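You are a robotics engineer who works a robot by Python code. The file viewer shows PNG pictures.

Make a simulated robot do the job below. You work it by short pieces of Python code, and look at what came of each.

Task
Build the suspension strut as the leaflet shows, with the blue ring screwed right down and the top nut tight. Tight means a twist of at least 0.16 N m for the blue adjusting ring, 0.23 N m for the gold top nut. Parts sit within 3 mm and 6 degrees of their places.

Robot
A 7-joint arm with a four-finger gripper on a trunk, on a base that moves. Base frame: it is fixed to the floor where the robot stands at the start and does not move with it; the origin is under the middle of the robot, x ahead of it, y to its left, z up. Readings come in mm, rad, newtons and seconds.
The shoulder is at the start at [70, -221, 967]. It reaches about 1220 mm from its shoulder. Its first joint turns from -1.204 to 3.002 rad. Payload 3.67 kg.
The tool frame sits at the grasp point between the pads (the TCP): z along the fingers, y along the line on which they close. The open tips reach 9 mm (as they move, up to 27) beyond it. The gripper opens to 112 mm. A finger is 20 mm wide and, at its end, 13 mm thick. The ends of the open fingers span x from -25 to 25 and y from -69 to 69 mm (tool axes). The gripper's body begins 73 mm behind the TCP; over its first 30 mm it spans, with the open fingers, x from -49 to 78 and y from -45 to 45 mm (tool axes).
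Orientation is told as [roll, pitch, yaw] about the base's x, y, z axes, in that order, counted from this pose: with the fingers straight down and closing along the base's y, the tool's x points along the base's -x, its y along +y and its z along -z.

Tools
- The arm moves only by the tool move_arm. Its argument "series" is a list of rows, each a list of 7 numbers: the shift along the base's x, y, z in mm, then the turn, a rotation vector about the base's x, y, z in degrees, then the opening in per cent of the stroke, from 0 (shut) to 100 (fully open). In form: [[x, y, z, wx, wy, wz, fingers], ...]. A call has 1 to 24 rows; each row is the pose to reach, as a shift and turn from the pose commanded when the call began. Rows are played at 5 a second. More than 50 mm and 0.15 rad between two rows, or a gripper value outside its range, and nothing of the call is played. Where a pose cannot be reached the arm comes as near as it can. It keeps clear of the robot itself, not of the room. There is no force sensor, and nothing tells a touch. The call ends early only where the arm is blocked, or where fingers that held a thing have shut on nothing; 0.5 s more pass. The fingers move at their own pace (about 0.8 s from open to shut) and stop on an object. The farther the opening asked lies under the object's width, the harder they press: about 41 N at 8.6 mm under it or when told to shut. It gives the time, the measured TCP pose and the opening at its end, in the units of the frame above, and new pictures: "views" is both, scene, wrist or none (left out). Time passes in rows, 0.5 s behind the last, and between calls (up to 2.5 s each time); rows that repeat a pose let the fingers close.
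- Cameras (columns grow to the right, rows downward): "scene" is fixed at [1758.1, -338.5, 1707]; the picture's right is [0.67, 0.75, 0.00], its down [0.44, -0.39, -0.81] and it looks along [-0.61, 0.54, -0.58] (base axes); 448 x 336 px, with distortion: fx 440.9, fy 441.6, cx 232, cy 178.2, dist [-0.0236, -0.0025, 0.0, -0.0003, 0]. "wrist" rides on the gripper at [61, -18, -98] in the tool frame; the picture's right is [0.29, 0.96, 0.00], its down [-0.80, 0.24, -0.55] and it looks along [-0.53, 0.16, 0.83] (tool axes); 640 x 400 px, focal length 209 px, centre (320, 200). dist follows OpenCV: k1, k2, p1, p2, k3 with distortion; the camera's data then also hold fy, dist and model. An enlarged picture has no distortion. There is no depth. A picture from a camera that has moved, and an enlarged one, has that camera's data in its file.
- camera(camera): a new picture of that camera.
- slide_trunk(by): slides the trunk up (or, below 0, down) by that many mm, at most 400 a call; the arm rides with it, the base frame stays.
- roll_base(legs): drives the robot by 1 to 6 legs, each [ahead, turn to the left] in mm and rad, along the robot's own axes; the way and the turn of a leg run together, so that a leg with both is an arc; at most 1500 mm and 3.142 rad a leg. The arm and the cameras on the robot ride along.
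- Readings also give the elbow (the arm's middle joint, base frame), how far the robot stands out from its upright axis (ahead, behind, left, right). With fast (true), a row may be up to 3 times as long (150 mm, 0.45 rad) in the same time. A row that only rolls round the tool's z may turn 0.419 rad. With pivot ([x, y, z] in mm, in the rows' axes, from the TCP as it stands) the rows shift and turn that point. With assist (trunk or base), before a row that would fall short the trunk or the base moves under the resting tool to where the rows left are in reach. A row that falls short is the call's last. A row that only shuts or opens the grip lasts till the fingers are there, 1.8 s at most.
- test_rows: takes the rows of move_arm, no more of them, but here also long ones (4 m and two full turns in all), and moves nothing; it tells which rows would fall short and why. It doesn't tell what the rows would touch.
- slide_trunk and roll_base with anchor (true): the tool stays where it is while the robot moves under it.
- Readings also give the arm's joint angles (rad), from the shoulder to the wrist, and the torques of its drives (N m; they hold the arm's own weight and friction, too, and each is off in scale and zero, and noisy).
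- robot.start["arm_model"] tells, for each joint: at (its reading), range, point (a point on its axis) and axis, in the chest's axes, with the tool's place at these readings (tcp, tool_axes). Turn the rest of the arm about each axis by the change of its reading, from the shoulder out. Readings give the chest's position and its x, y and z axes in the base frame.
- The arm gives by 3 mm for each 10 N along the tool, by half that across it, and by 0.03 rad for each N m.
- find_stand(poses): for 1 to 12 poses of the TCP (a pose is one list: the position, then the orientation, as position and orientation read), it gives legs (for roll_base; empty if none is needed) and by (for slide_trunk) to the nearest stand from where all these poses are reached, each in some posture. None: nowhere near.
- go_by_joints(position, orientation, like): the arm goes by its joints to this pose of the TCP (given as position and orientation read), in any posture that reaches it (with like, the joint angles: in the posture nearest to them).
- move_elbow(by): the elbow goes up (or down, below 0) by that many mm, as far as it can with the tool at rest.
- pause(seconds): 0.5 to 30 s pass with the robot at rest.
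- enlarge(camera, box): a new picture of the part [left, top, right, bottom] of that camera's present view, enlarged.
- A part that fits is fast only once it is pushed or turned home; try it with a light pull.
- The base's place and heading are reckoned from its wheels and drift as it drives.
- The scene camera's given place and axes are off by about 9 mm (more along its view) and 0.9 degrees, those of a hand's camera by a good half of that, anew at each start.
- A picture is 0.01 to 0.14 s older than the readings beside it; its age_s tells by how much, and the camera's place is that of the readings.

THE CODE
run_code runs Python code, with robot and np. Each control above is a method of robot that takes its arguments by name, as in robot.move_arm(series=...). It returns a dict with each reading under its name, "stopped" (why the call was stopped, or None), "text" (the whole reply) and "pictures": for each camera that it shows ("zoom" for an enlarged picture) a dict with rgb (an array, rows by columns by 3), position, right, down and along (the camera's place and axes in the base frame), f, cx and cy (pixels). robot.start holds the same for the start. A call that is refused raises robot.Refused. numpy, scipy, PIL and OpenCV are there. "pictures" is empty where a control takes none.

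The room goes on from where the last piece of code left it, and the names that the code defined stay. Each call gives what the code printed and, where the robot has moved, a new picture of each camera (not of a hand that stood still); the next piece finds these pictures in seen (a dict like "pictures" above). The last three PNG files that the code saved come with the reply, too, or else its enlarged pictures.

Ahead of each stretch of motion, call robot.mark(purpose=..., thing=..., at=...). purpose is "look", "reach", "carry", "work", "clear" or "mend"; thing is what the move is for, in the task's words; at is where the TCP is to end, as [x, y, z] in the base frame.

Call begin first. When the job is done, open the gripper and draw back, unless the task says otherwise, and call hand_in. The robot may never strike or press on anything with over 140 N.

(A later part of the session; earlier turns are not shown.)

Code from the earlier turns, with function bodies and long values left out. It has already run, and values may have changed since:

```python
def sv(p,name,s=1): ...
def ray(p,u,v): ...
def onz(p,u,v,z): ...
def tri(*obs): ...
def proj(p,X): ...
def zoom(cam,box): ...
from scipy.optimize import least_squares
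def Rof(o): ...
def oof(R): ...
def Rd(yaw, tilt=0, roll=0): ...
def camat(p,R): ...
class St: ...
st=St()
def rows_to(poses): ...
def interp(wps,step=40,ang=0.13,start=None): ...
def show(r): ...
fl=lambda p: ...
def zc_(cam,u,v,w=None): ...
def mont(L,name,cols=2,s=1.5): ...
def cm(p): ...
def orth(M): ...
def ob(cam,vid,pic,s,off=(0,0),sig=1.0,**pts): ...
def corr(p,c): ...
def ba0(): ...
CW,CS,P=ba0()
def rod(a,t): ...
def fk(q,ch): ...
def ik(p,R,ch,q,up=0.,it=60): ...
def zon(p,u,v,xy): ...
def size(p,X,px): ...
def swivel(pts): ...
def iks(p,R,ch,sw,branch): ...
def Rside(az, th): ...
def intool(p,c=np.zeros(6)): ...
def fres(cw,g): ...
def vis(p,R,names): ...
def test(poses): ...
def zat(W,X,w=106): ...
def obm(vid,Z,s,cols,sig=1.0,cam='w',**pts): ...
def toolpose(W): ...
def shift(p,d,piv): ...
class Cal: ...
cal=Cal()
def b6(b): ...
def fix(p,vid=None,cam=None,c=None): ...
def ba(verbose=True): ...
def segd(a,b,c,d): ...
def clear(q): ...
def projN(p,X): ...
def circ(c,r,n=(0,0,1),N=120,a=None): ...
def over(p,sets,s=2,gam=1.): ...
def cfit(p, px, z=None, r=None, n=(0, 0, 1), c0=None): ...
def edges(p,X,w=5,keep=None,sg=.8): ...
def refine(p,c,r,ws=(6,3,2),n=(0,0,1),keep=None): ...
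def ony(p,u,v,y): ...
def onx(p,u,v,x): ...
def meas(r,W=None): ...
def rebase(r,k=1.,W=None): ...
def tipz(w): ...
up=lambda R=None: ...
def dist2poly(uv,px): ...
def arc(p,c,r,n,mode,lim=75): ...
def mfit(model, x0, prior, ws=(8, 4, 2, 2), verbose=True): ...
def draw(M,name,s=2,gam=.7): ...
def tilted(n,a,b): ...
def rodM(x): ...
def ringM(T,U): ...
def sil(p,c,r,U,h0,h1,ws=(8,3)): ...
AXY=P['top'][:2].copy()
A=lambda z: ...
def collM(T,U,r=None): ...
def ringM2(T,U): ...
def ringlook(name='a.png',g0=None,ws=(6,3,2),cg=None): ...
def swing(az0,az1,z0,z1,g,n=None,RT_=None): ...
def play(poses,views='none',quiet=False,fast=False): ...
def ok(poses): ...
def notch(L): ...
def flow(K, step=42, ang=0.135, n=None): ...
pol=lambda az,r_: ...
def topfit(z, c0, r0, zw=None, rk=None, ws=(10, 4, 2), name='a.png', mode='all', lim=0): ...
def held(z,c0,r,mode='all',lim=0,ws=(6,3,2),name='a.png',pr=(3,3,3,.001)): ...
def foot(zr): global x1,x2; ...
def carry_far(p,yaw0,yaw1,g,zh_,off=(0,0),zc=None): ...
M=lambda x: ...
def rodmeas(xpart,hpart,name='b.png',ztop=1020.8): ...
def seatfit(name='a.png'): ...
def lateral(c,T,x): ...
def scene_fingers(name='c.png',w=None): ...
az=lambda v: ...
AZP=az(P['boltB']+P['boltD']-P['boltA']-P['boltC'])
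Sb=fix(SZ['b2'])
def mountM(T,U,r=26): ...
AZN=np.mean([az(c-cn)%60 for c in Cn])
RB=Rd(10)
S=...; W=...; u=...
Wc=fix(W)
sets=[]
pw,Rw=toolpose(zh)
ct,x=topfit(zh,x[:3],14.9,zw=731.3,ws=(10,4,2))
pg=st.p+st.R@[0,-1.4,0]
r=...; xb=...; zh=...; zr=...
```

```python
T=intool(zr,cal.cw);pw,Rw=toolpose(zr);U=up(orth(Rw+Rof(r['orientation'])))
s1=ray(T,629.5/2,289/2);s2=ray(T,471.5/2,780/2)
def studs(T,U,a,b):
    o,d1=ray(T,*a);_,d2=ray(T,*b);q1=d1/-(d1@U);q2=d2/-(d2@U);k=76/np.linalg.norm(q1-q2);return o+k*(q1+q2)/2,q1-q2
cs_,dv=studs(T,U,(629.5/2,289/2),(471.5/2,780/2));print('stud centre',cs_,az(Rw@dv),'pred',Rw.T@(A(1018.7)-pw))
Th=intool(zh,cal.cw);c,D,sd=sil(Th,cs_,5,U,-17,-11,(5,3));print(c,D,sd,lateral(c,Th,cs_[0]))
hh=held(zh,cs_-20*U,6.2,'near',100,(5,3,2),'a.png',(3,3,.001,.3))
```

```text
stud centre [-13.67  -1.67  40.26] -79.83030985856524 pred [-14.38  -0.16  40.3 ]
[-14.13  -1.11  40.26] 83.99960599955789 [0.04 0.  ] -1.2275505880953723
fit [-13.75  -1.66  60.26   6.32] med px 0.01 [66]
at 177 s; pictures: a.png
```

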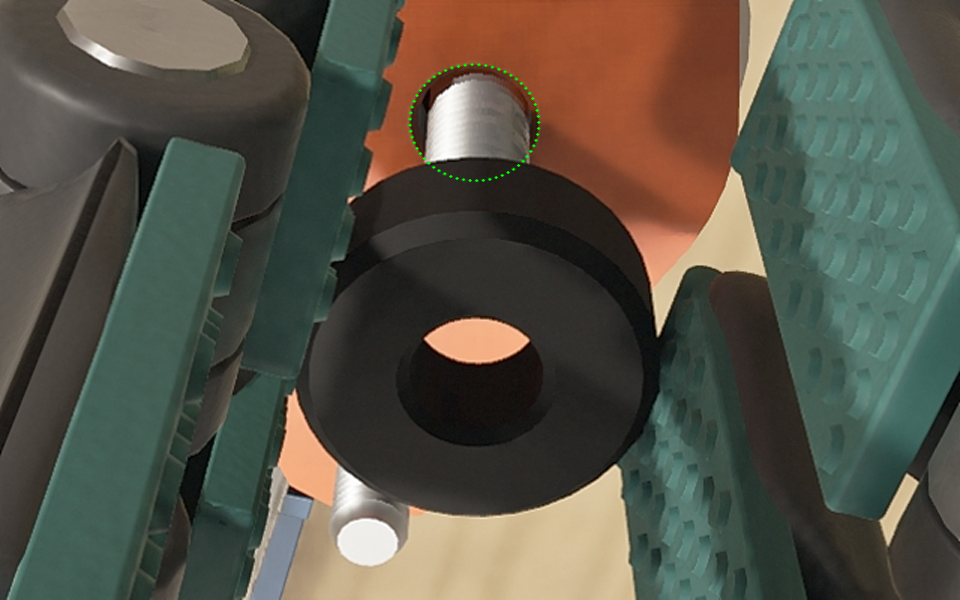

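```python
RQ=st.R.copy();p=st.p+RQ@[1.8,-1,0]
r=play(interp([(p+[0,0,-2.5],RQ,None),(p+[0,0,-5],RQ,None),(p+[0,0,-13.5],RQ,None,1.8)]));zh=zc_('wrist',315,195);e=(toolpose(zh)[0][2]+r['position'][2])/2-st.p[2];print(e);xb2=held(zh,xb[:3],14.9,ws=(6,4,2),name='a.png')
if e<1.6 and abs(xb2[2]-xb[2])<1:
    r=play(interp([((p[0],p[1],1033),RQ,None,7),((p[0],p[1],1027),RQ,None,3.1)]))
    zh=zc_('wrist',315,195);print(toolpose(zh)[0]-st.p);xb2=held(zh,xb[:3],14.9,ws=(6,4,2),name='b.png');sv(zc_('scene',234,112),'c.png',2)
```

```text
t 178.2 pos [797.9, 552.8, 1045.5] ori [ 0.23 -0.11 99.92] w 30.0 stop None
  q [2.466, 0.291, -0.08, 2.211, -0.665, -0.281, -0.387] tau [29.83, -8.02, 3.18, -0.13, -0.53, -0.55, 0.39] elbow [742.3, 403.2, 1721.7] chest [202.1, 280.7, 1355.9]
  err [ 0.67 -0.31  0.  ] [ 0.07  0.25 -0.17] {'sw': 10, 'fa_strut': 247, 'fa_leaf': 338, 'hand_leaf': 198}
-0.0024805293837744102
fit [-15.78  -0.17  20.18  14.9 ] med px 0.25 [89]
t 179.2 pos [797.1, 553.1, 1030.1] ori [ 0.29 -0.11 99.87] w 30.0 stop None
  q [2.429, 0.281, -0.086, 2.206, -0.668, -0.244, -0.382] tau [27.29, -10.59, 2.86, 0.03, -0.49, -0.6, 0.65] elbow [745.6, 418.0, 1709.4] chest [201.3, 281.4, 1356.1]
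  err [-0.13 -0.01  3.1 ] [ 0.06  0.3  -0.22] {'sw': 9, 'fa_strut': 230, 'fa_leaf': 323, 'hand_leaf': 191}
[-1.4   1.15  2.17]
fit [-15.87  -0.16  20.3   14.9 ] med px 0.21 [76]
at 179 s; pictures: scene, wrist, a.png, b.png, c.png
```

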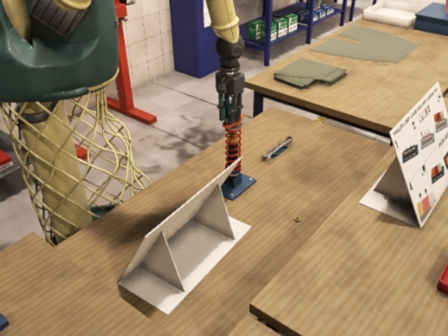

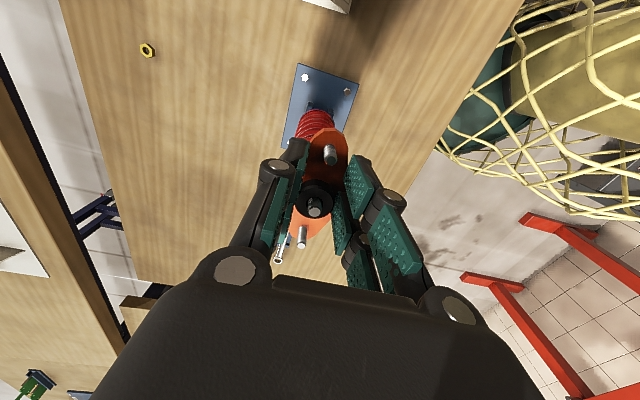

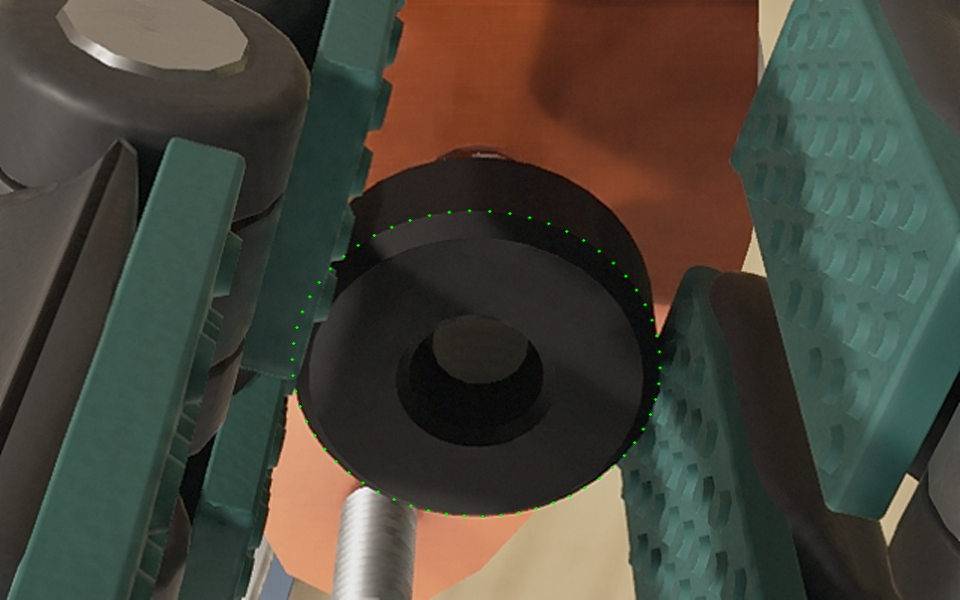

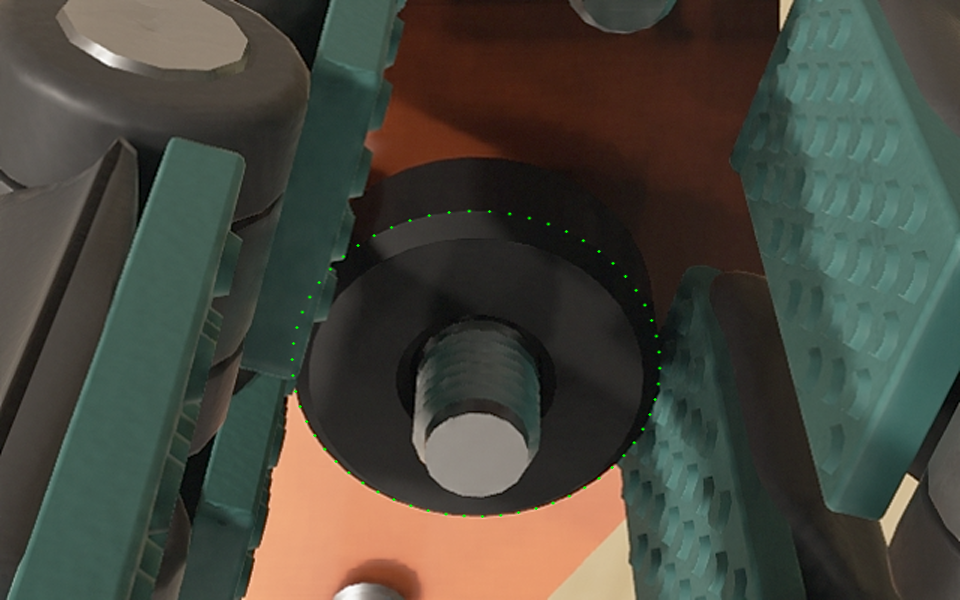

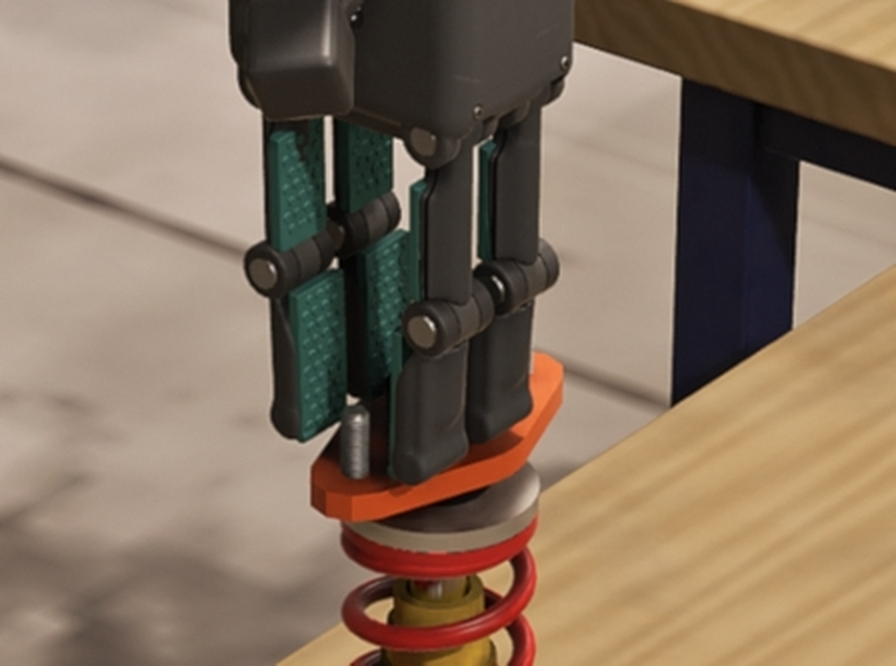

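```python
p=st.p+[0,0,2];YN=AZN+90;RN=Rd(YN);b=np.array([1081.5,599.8])
PP=flow([(*p,AZP,0,36),(p[0],p[1],1058,AZP,0,36),(850,566,1072,AZP+4,0,34),(1020,594,990,YN-4,0,28),(*b,860,YN,0,26),(*b,795,YN,0,26,19)],step=46)
if ok(PP):
    robot.mark(purpose='clear',thing='upper rubber bush',at=list(PP[0][0]))
    r=play([(st.p,RQ,36),(np.r_[p[:2],1045],RQ,36)]+PP[:1],quiet=True)
    robot.mark(purpose='reach',thing='gold top nut',at=[*b,749])
    r=play(PP[1:],'wrist');W=r['pictures']['wrist'];print(toolpose(W)[0]-st.p)
def hexpts(c,yaw,n,Rr=9.81,N=12):
    n=np.array(n,float);u=np.array([np.cos(np.radians(yaw)),np.sin(np.radians(yaw)),0]);u-=n*(u@n);u/=np.linalg.norm(u);v=np.cross(n,u)
    V=[np.array(c)+Rr*(np.cos(k*np.pi/3)*u+np.sin(k*np.pi/3)*v) for k in range(7)];return np.concatenate([np.linspace(V[k],V[k+1],N,endpoint=False) for k in range(6)])
def nutfit(z,c0,yaw0=90,ws=(10,5,2),name='a.png',pz=3,pt=.01,hole=True,U=None):
    T=intool(z,cal.cw);U=up(toolpose(z)[1]) if U is None else np.array(U,float);x=np.array([*c0,yaw0,0,0],float);x0=x.copy();k=(np.arange(72)%12>1)&(np.arange(72)%12<11)
    for w in ws:
        n=tilted(U,*x[4:]);e1=edges(T,hexpts(x[:3],x[3],n),w,k);e2=edges(T,circ(x[:3],5.1,n,48),w)
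        def f(x):
            n=tilted(U,*x[4:]);r_=np.r_[dist2poly(projN(T,hexpts(x[:3],x[3],n)),e1),dist2poly(projN(T,circ(x[:3],5.1,n)),e2)*(.5 if hole else 0)]
            return np.r_[np.sign(r_)*np.sqrt(np.log1p((r_/.7)**2))*.7,(x-x0)/[5,5,pz,20,pt,pt]*.5]
        s=least_squares(f,x);x=s.x
    print('nut',x,np.median(abs(s.fun)).round(2));n=tilted(U,*x[4:])
    if name:sv(over(T,[hexpts(x[:3],x[3],n,N=5),circ(x[:3],5.1,n,24)],1.5,.7),name)
    return x
z=zat(W,P['nut']);pw,Rw=toolpose(z);xn=nutfit(z,Rw.T@(np.array([1081.4,599.4,729])-pw),pz=.3,ws=(14,7,3,2))
s_=zc_('scene',234,122);sv(over(fix(s_),[circ(A(1018.7)+38*u,3,N=12),circ(A(1018.7)-38*u,3,N=12),circ(A(1010.8),13.5,N=30)],2),'c.png')
```

```text
every row is in reach
t 183.5 pos [1081.6, 597.8, 795.3] ori [  0.11  -0.11 128.11] w 29.9 stop None
  q [1.778, 0.667, 0.269, 1.321, -0.784, -0.572, -1.189] tau [41.34, -5.29, 8.99, -1.88, -0.39, -0.54, 0.66] elbow [918.0, 365.3, 1405.8] chest [201.9, 281.2, 1355.1]
  err [ 0.1 -2.   0.3] [ 0.02  0.16 -0.08] {'sw': 25, 'fa_strut': 274, 'fa_leaf': 174, 'hand_leaf': 187}
[-1.83  0.01  1.1 ]
nut [ 0.86 -2.76 66.18 90.04 -0.    0.  ] 0.34
at 184 s; pictures: scene, wrist, a.png, c.png
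```

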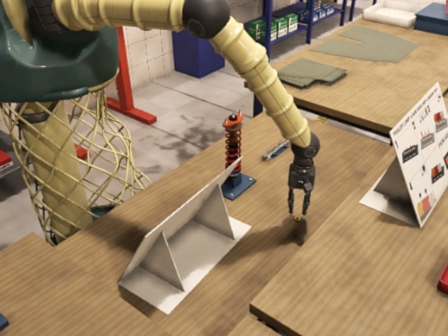

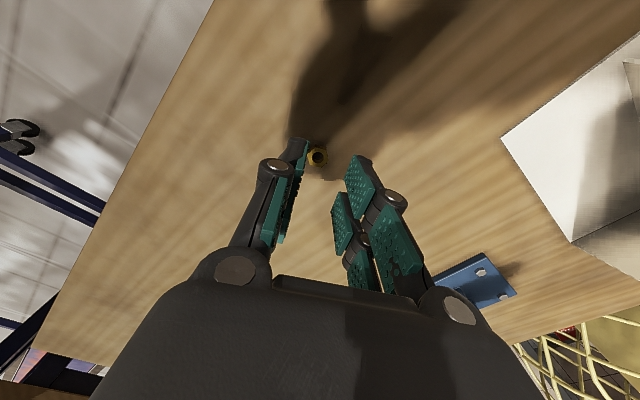

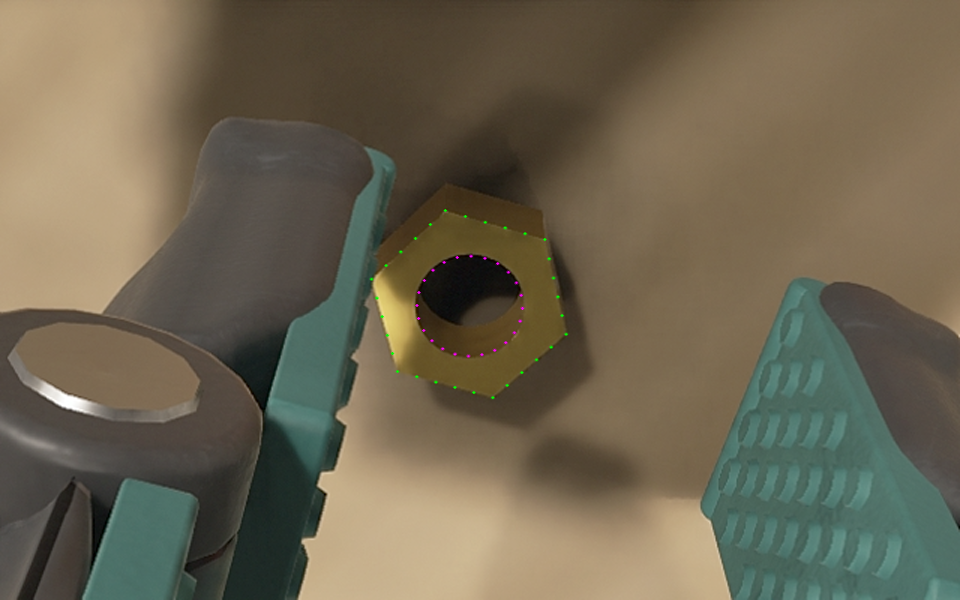

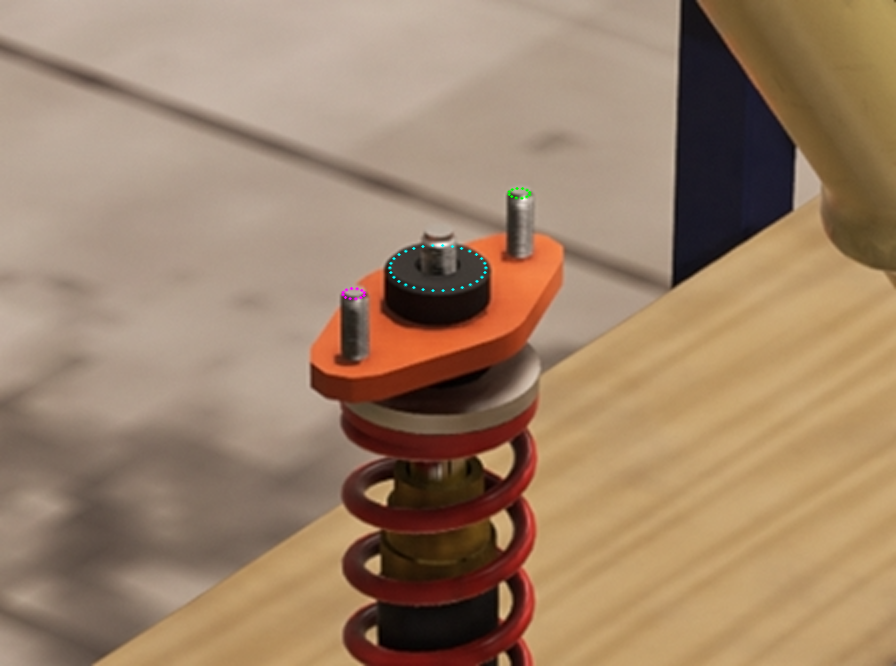

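```python
pg=st.p+st.R@(xn[:3]-[.3,-.8,22])
r=play(interp([(pg+[0,0,10],RN,26,17),(pg,RN,24,5)]))
z=zc_('wrist',321,180);pw,Rw=toolpose(z);print(pw-st.p);xn=nutfit(z,[.3,0,22],ws=(16,8,3,2))
```

```text
t 185.5 pos [1083.0, 598.3, 752.1] ori [  0.34  -0.06 128.  ] w 27.0 stop None
  q [1.681, 0.654, 0.309, 1.243, -0.759, -0.56, -1.22] tau [41.76, -3.13, 7.0, -2.48, -0.48, -0.51, 0.32] elbow [917.0, 378.8, 1364.5] chest [202.2, 281.4, 1355.0]
  err [-0.38 -2.27  1.28] [-0.17  0.31 -0.19] {'sw': 24, 'fa_strut': 264, 'fa_leaf': 154, 'hand_leaf': 191}
[-0.42 -1.13  0.21]
nut [ 0.86 -0.24 21.92 89.78  0.    0.  ] 0.44
at 186 s; pictures: scene, wrist, a.png
```

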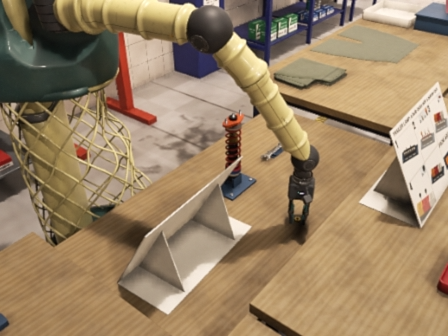

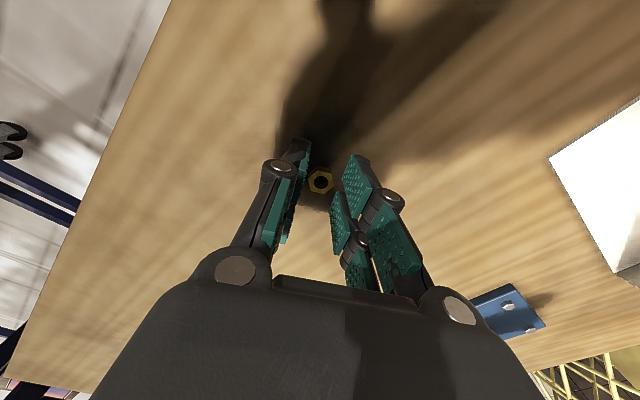

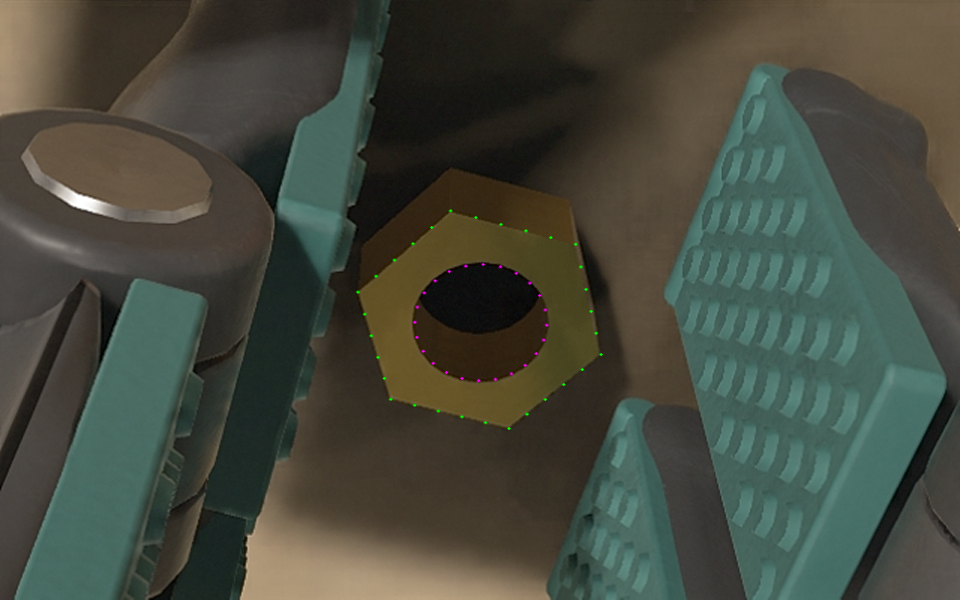

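```python
pg=st.p+st.R@[.15,0,2.4]
r=play([(pg,RN,21),(pg,RN,18),(pg,RN,0)])
z=zc_('wrist',321,180);T=intool(z,cal.cw);print(toolpose(z)[0]-st.p);sv(over(T,[hexpts([.3,0,20.2],90,[0,0,-1],N=5)],2,.6),'a.png');sv(zc_('scene',297,210),'b.png',2)
```

```text
t 186.5 pos [1084.3, 599.3, 749.3] ori [  0.06  -0.29 127.94] w 13.8 stop None
  q [1.677, 0.656, 0.311, 1.241, -0.759, -0.552, -1.222] tau [40.23, -3.98, 6.93, -2.03, -0.39, -0.19, 0.71] elbow [919.8, 378.5, 1364.9] chest [202.3, 281.4, 1355.0]
  err [ 0.82 -1.15  0.88] [ 0.19  0.22 -0.25] {'sw': 24, 'fa_strut': 264, 'fa_leaf': 153, 'hand_leaf': 190}
[-0.21  0.31  0.62]
at 187 s; pictures: scene, wrist, a.png, b.png
```

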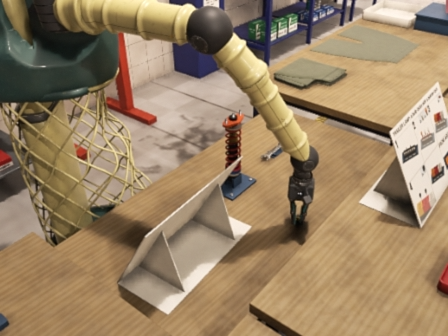

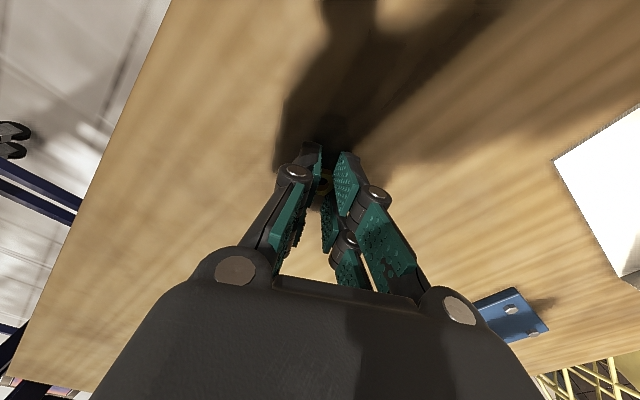

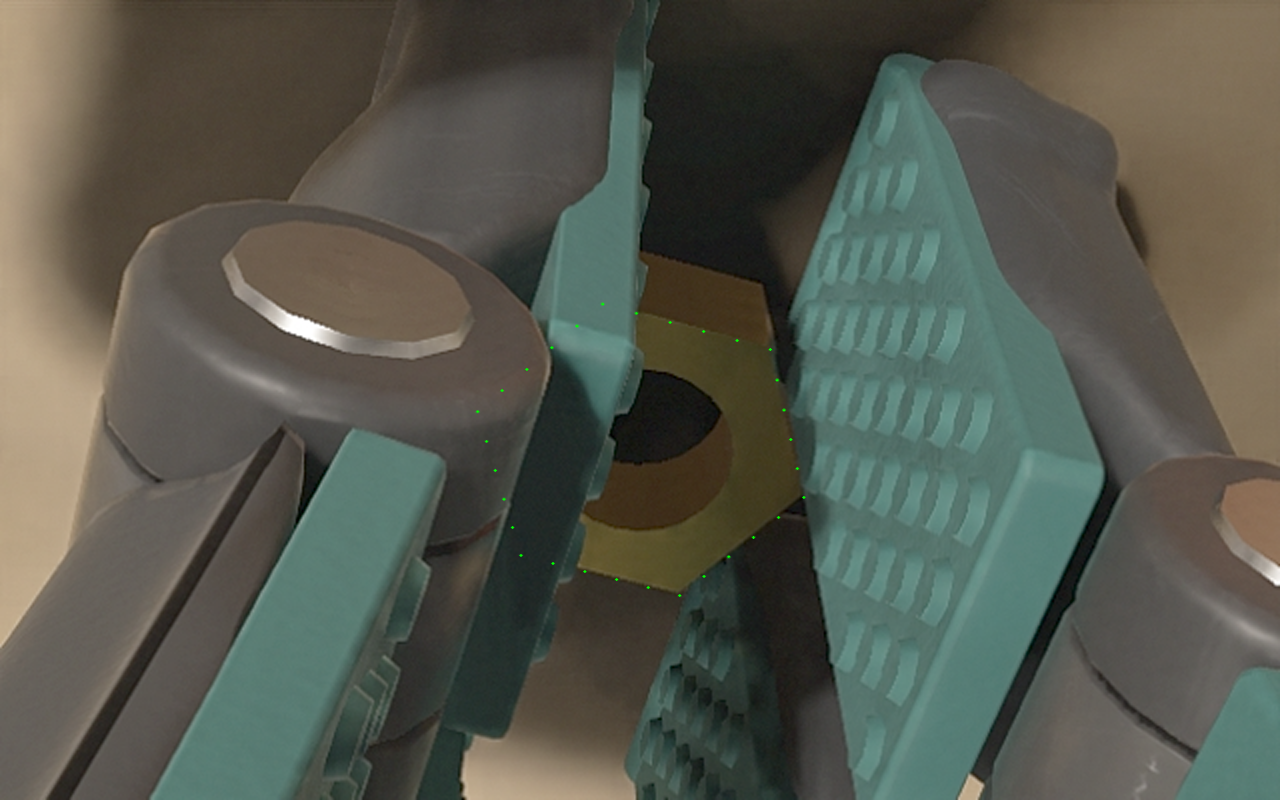

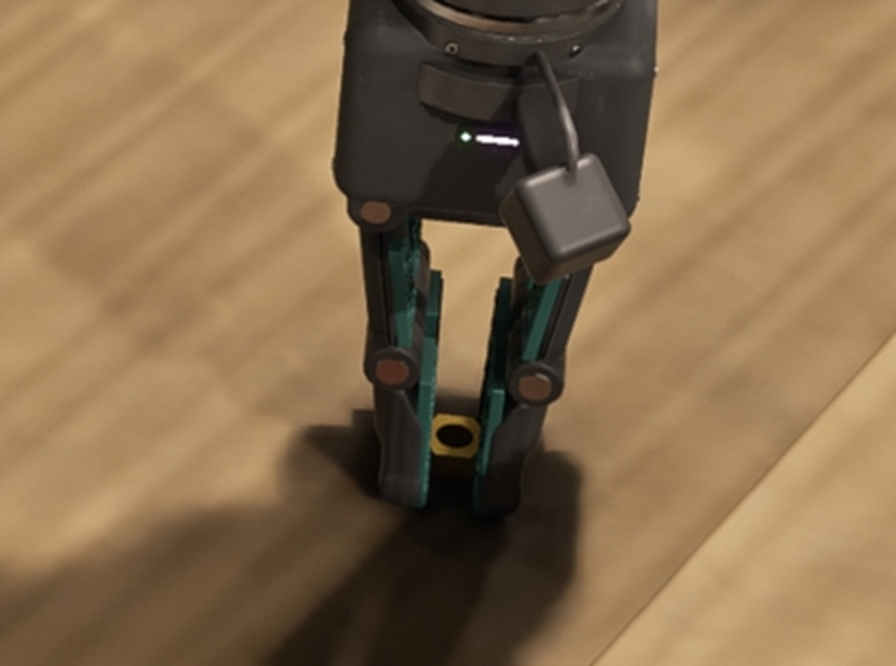

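```python
e=AXY+[.4,.6];Y0=225
PP=flow([(*pg,YN,0,0),(pg[0],pg[1],pg[2]+25,YN,0,0,25),(1050,597,930,YN+28,0,0),(920,584,1060,YN+68,0,0),(815,573,1066,Y0-2,0,0,35),(*e,1055.3,Y0,0,0,8)],step=46,ang=.145)
if ok(PP):
    robot.mark(purpose='carry',thing='gold top nut',at=[*AXY,1046])
    r=play(PP,'wrist');z=zc_('wrist',321,175);T=intool(z,cal.cw);pw,Rw=toolpose(z);print(pw-st.p)
    sv(over(T,[hexpts([.35,0,20.4],90,[0,0,-1],N=5),(circ(A(1010.8),15)-pw)@Rw,(circ(A(1010.8),5,N=30)-pw)@Rw],2,.6),'a.png')
    zr=zoom('wrist',[240,55,420,215]);sv(over(fix(zr),[np.array([P['bolt'+k] for k in 'ABCD']),circ(A(1018.7)+38*u,3,N=12),circ(A(1018.7)-38*u,3,N=12)],2,.7),'b.png');s_=zc_('scene',234,112);sv(s_,'c.png',2)
```

```text
every row is in reach
t 190.4 pos [793.9, 567.1, 1055.6] ori [   0.11   -0.06 -135.1 ] w 13.8 stop None
  q [2.426, 0.731, 0.25, 2.199, -1.337, -0.737, -2.025] tau [27.08, -17.82, 10.79, 0.61, -0.24, -0.6, 0.66] elbow [866.9, 248.8, 1626.0] chest [203.0, 280.6, 1354.5]
  err [ 0.61 -3.01  0.3 ] [-0.12 -0.04 -0.1 ] {'sw': 41, 'fa_strut': 257, 'fa_leaf': 353, 'hand_leaf': 212}
[-1.21 -0.97  0.49]
at 190 s; pictures: scene, wrist, a.png, b.png, c.png
```

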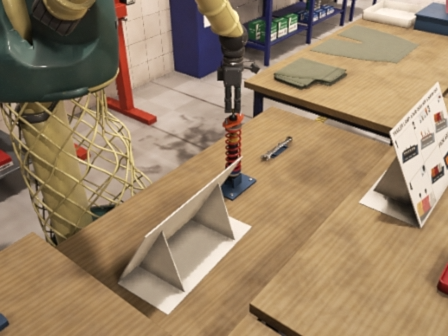

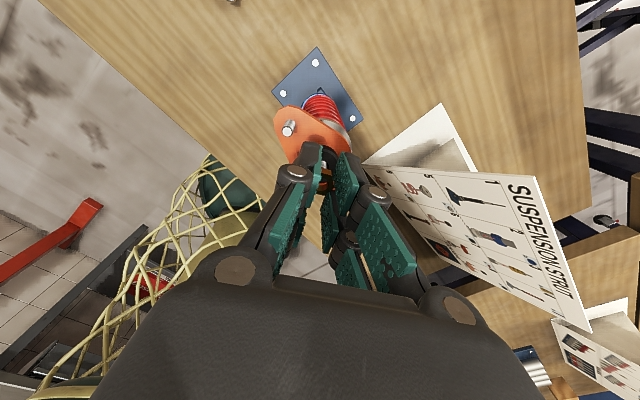

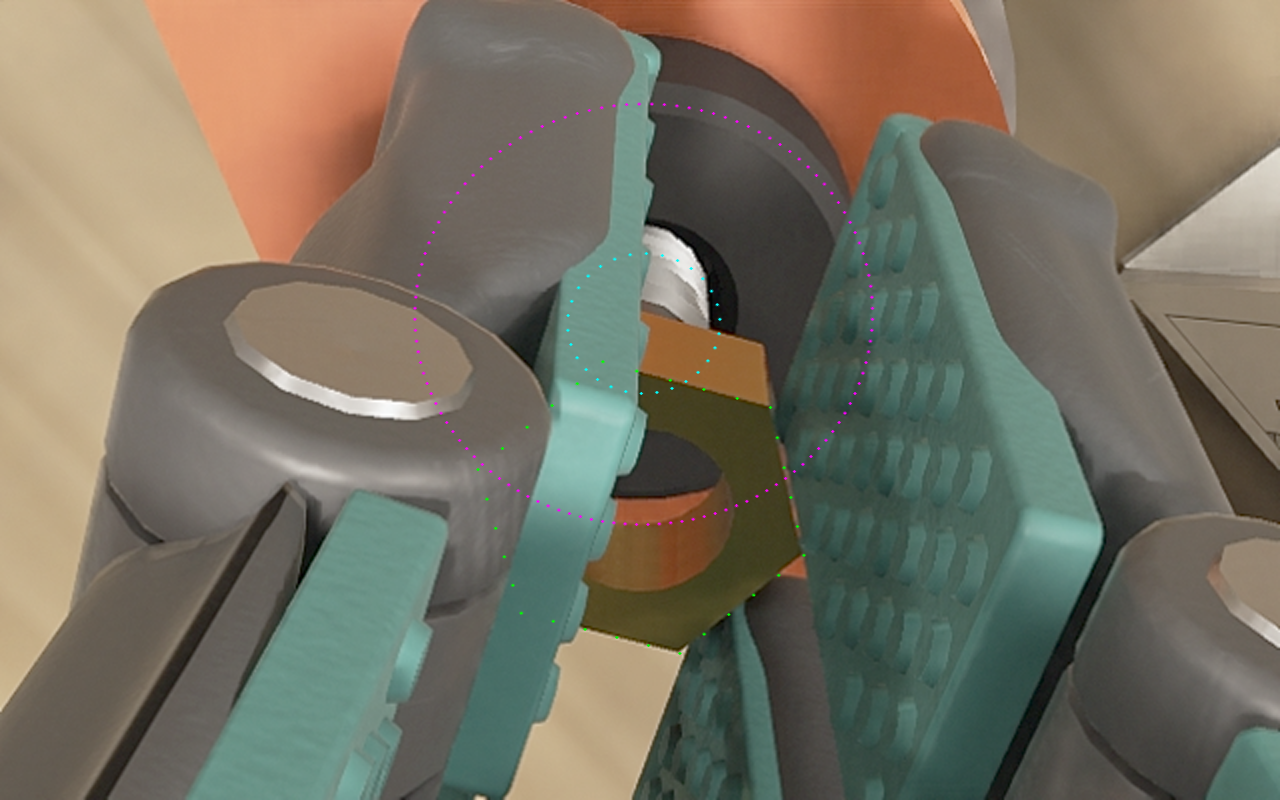

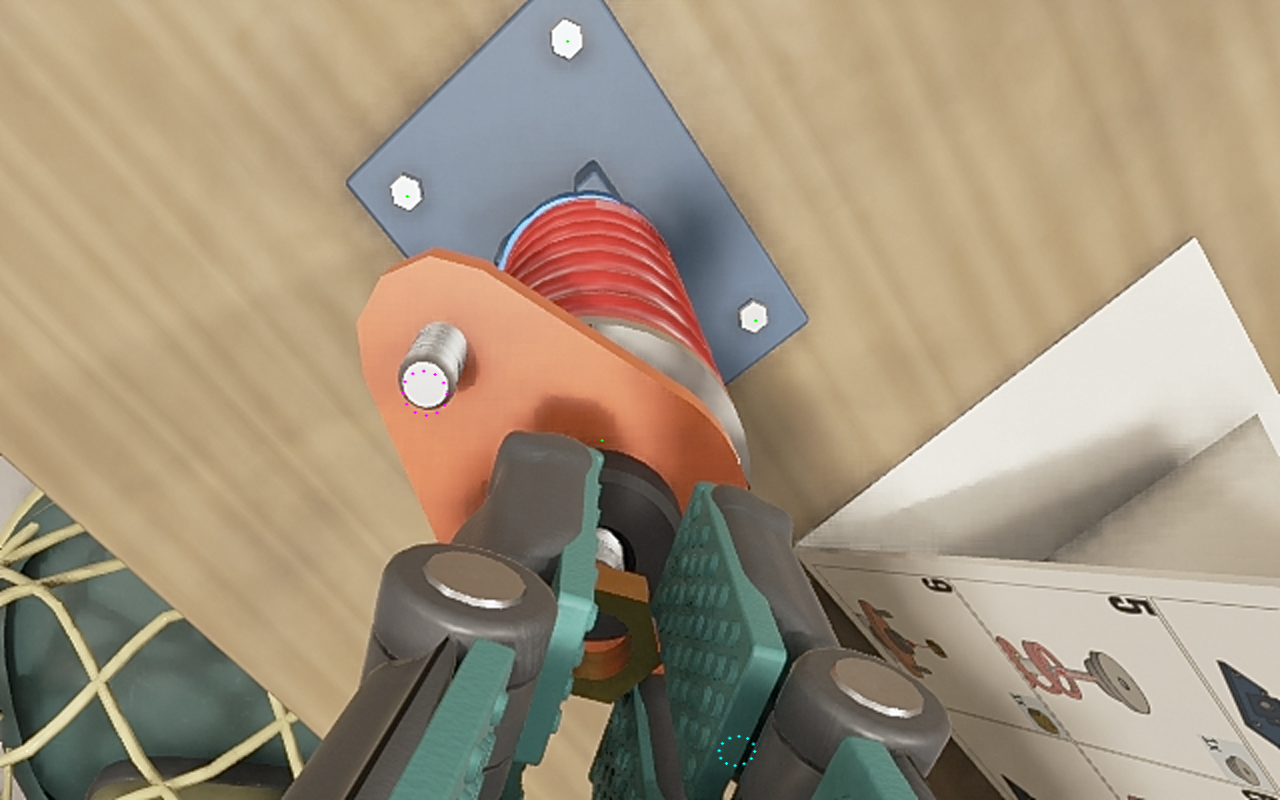

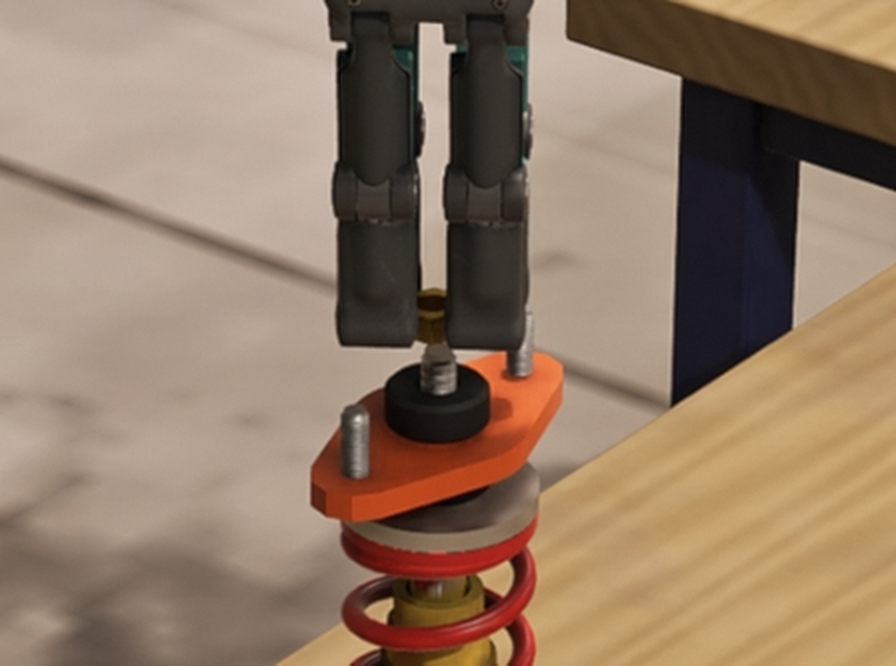

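```python
R2=st.R.copy();p=st.p+R2@[1.1,-.6,0]
r=play([(p+[0,0,-2.5],R2,0),(p+[0,0,-4.5],R2,0)])
def nutlook():
    z=zc_('wrist',321,175);T=intool(z,cal.cw);pw,Rw=toolpose(z);zt=(pw[2]+st.last['position'][2])/2;print('cam err',pw-st.p,'z',zt,'nut bottom',zt-28.5)
    sv(over(T,[hexpts([.35,0,20.4],90,[0,0,-1],N=5),circ([.35,0,zt-1020.8],4,N=30),circ([.35,0,zt-1010.8],5,N=30),circ([.35,0,zt-1009.5],14.9,N=60)],2,.6),'a.png')
    s_=zc_('scene',234,112);sv(over(fix(s_),[np.array([A(zt)+st.R@[x,y,z_] for x in(25,-25,5,-5) for y in(7,18) for z_ in(10,18,26)])],4)[380:1100,560:1300],'c.png');return z,s_
_=nutlook()
```

```text
t 191.2 pos [792.9, 570.1, 1051.7] ori [   0.11   -0.17 -135.1 ] w 13.8 stop None
  q [2.416, 0.726, 0.251, 2.194, -1.34, -0.73, -2.021] tau [27.34, -17.14, 13.03, 1.47, -0.5, -0.5, 0.52] elbow [866.8, 253.2, 1628.2] chest [203.2, 280.5, 1354.5]
  err [-0.75 -1.21  0.9 ] [-0.2   0.04 -0.1 ] {'sw': 41, 'fa_strut': 253, 'fa_leaf': 350, 'hand_leaf': 212}
cam err [-1.85 -1.77  0.11] z 1051.3051287037647 nut bottom 1022.8051287037647
at 191 s; pictures: scene, wrist, a.png, c.png
```

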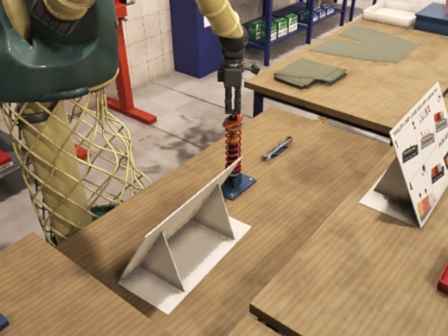

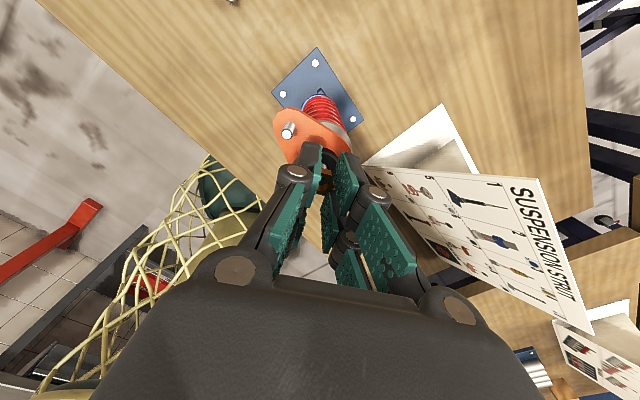

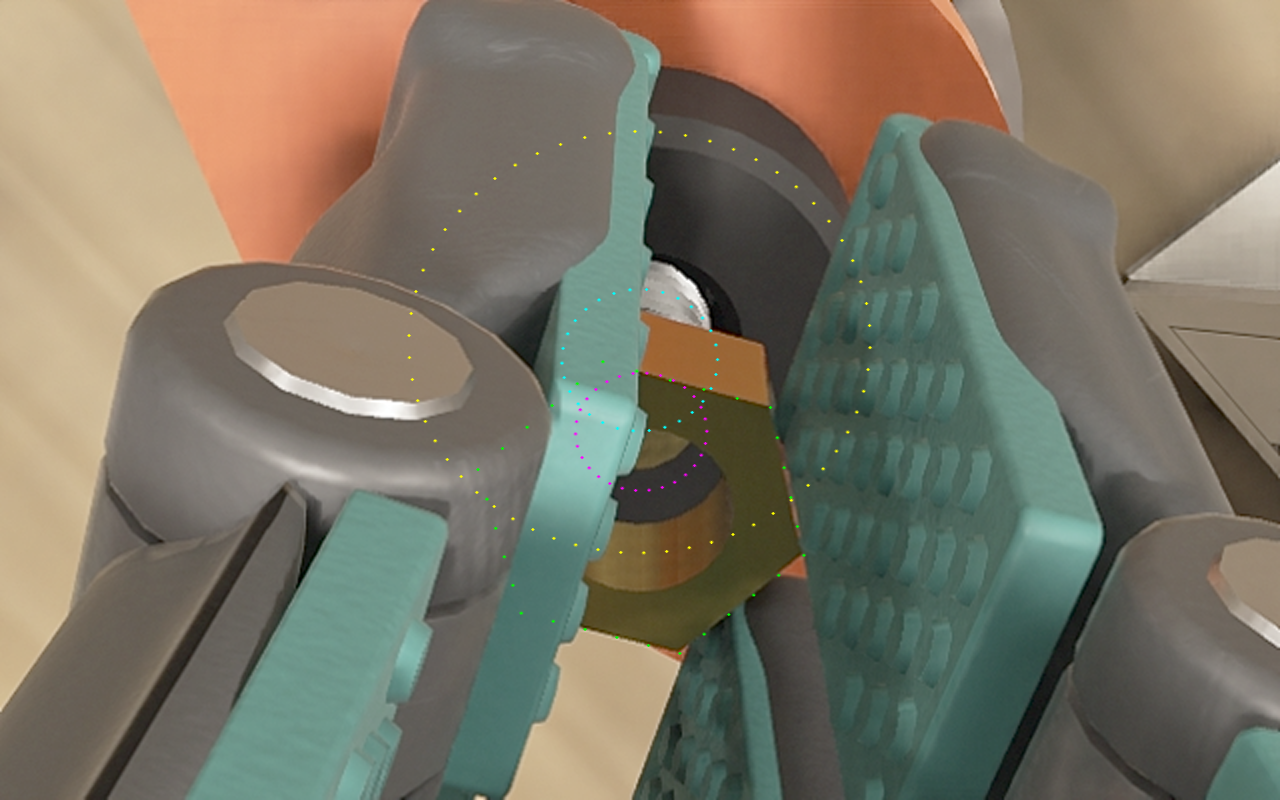

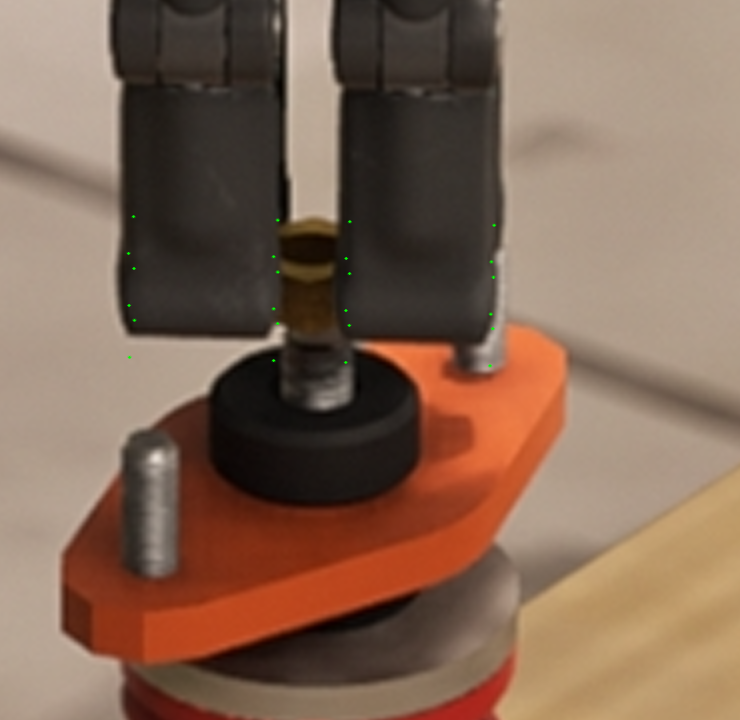

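```python
p=st.p+R2@[.6,-.45,0]
r=play(interp([(p+[0,0,-1],R2,None),(p+[0,0,-6.5],R2,None,1.4)]));_=nutlook()
```

```text
t 192.5 pos [793.5, 570.1, 1043.5] ori [   0.11   -0.34 -135.22] w 13.8 stop None
  q [2.4, 0.721, 0.251, 2.189, -1.346, -0.719, -2.016] tau [29.17, -18.96, 13.67, -1.67, -0.81, 0.27, 0.43] elbow [867.8, 258.6, 1625.1] chest [203.0, 280.2, 1354.5]
  err [-0.25 -1.96 -0.8 ] [-0.32  0.16 -0.22] {'sw': 40, 'fa_strut': 246, 'fa_leaf': 344, 'hand_leaf': 210}
cam err [-1.34 -1.25  0.84] z 1044.3222011196865 nut bottom 1015.8222011196865
at 192 s; pictures: scene, wrist, a.png, c.png
```

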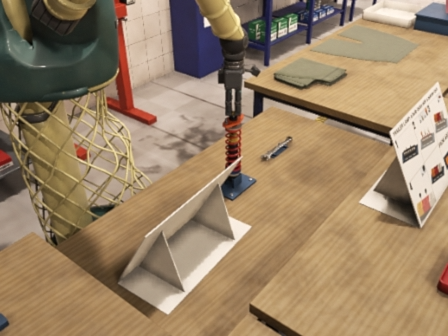

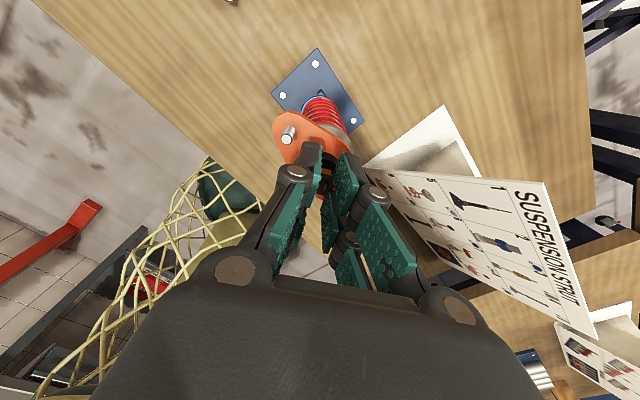

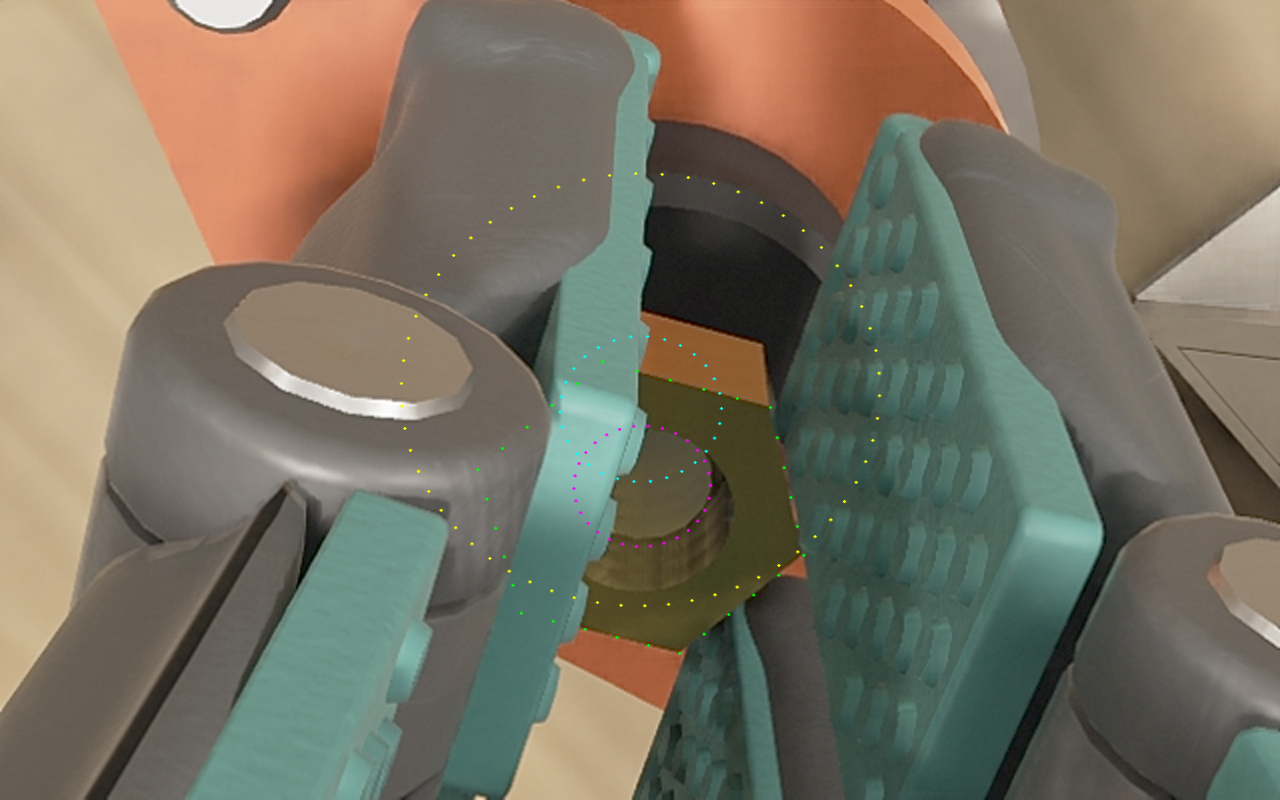

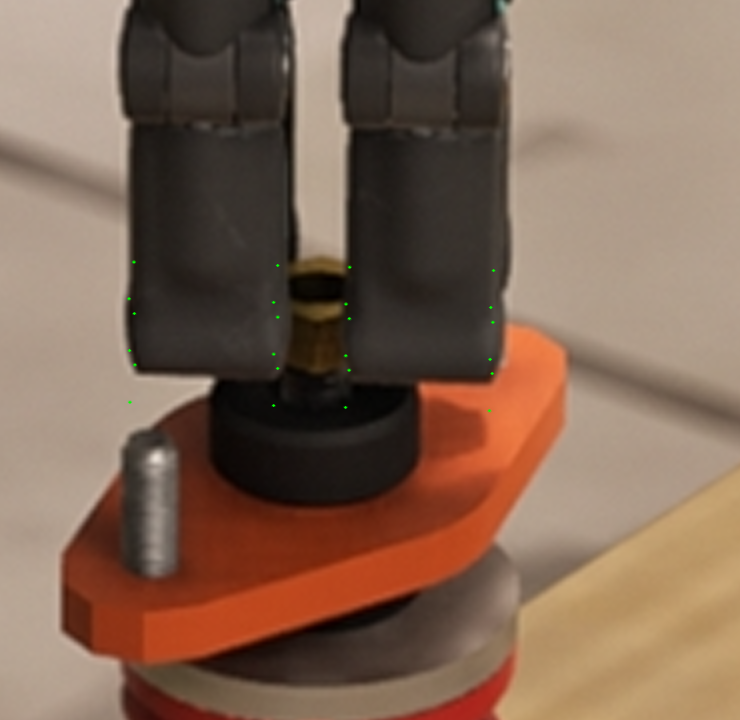

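```python
p=st.p+R2@[-.3,0,0]
r=play(interp([(p+[0,0,-2.5],R2,None,1.3)]));_=nutlook()
```

```text
t 193.0 pos [793.5, 570.1, 1043.5] ori [   0.11   -0.34 -135.1 ] w 13.8 stop None
  q [2.398, 0.719, 0.251, 2.187, -1.346, -0.719, -2.016] tau [26.03, -15.76, 12.44, 0.56, -0.71, 0.84, 0.43] elbow [867.8, 258.6, 1625.1] chest [202.4, 280.8, 1355.1]
  err [-0.04 -1.74  1.7 ] [-0.32  0.16 -0.1 ] {'sw': 40, 'fa_strut': 245, 'fa_leaf': 344, 'hand_leaf': 209}
cam err [-1.2  -1.02  3.32] z 1044.3121844062907 nut bottom 1015.8121844062907
at 193 s; pictures: scene, wrist, a.png, c.png
```

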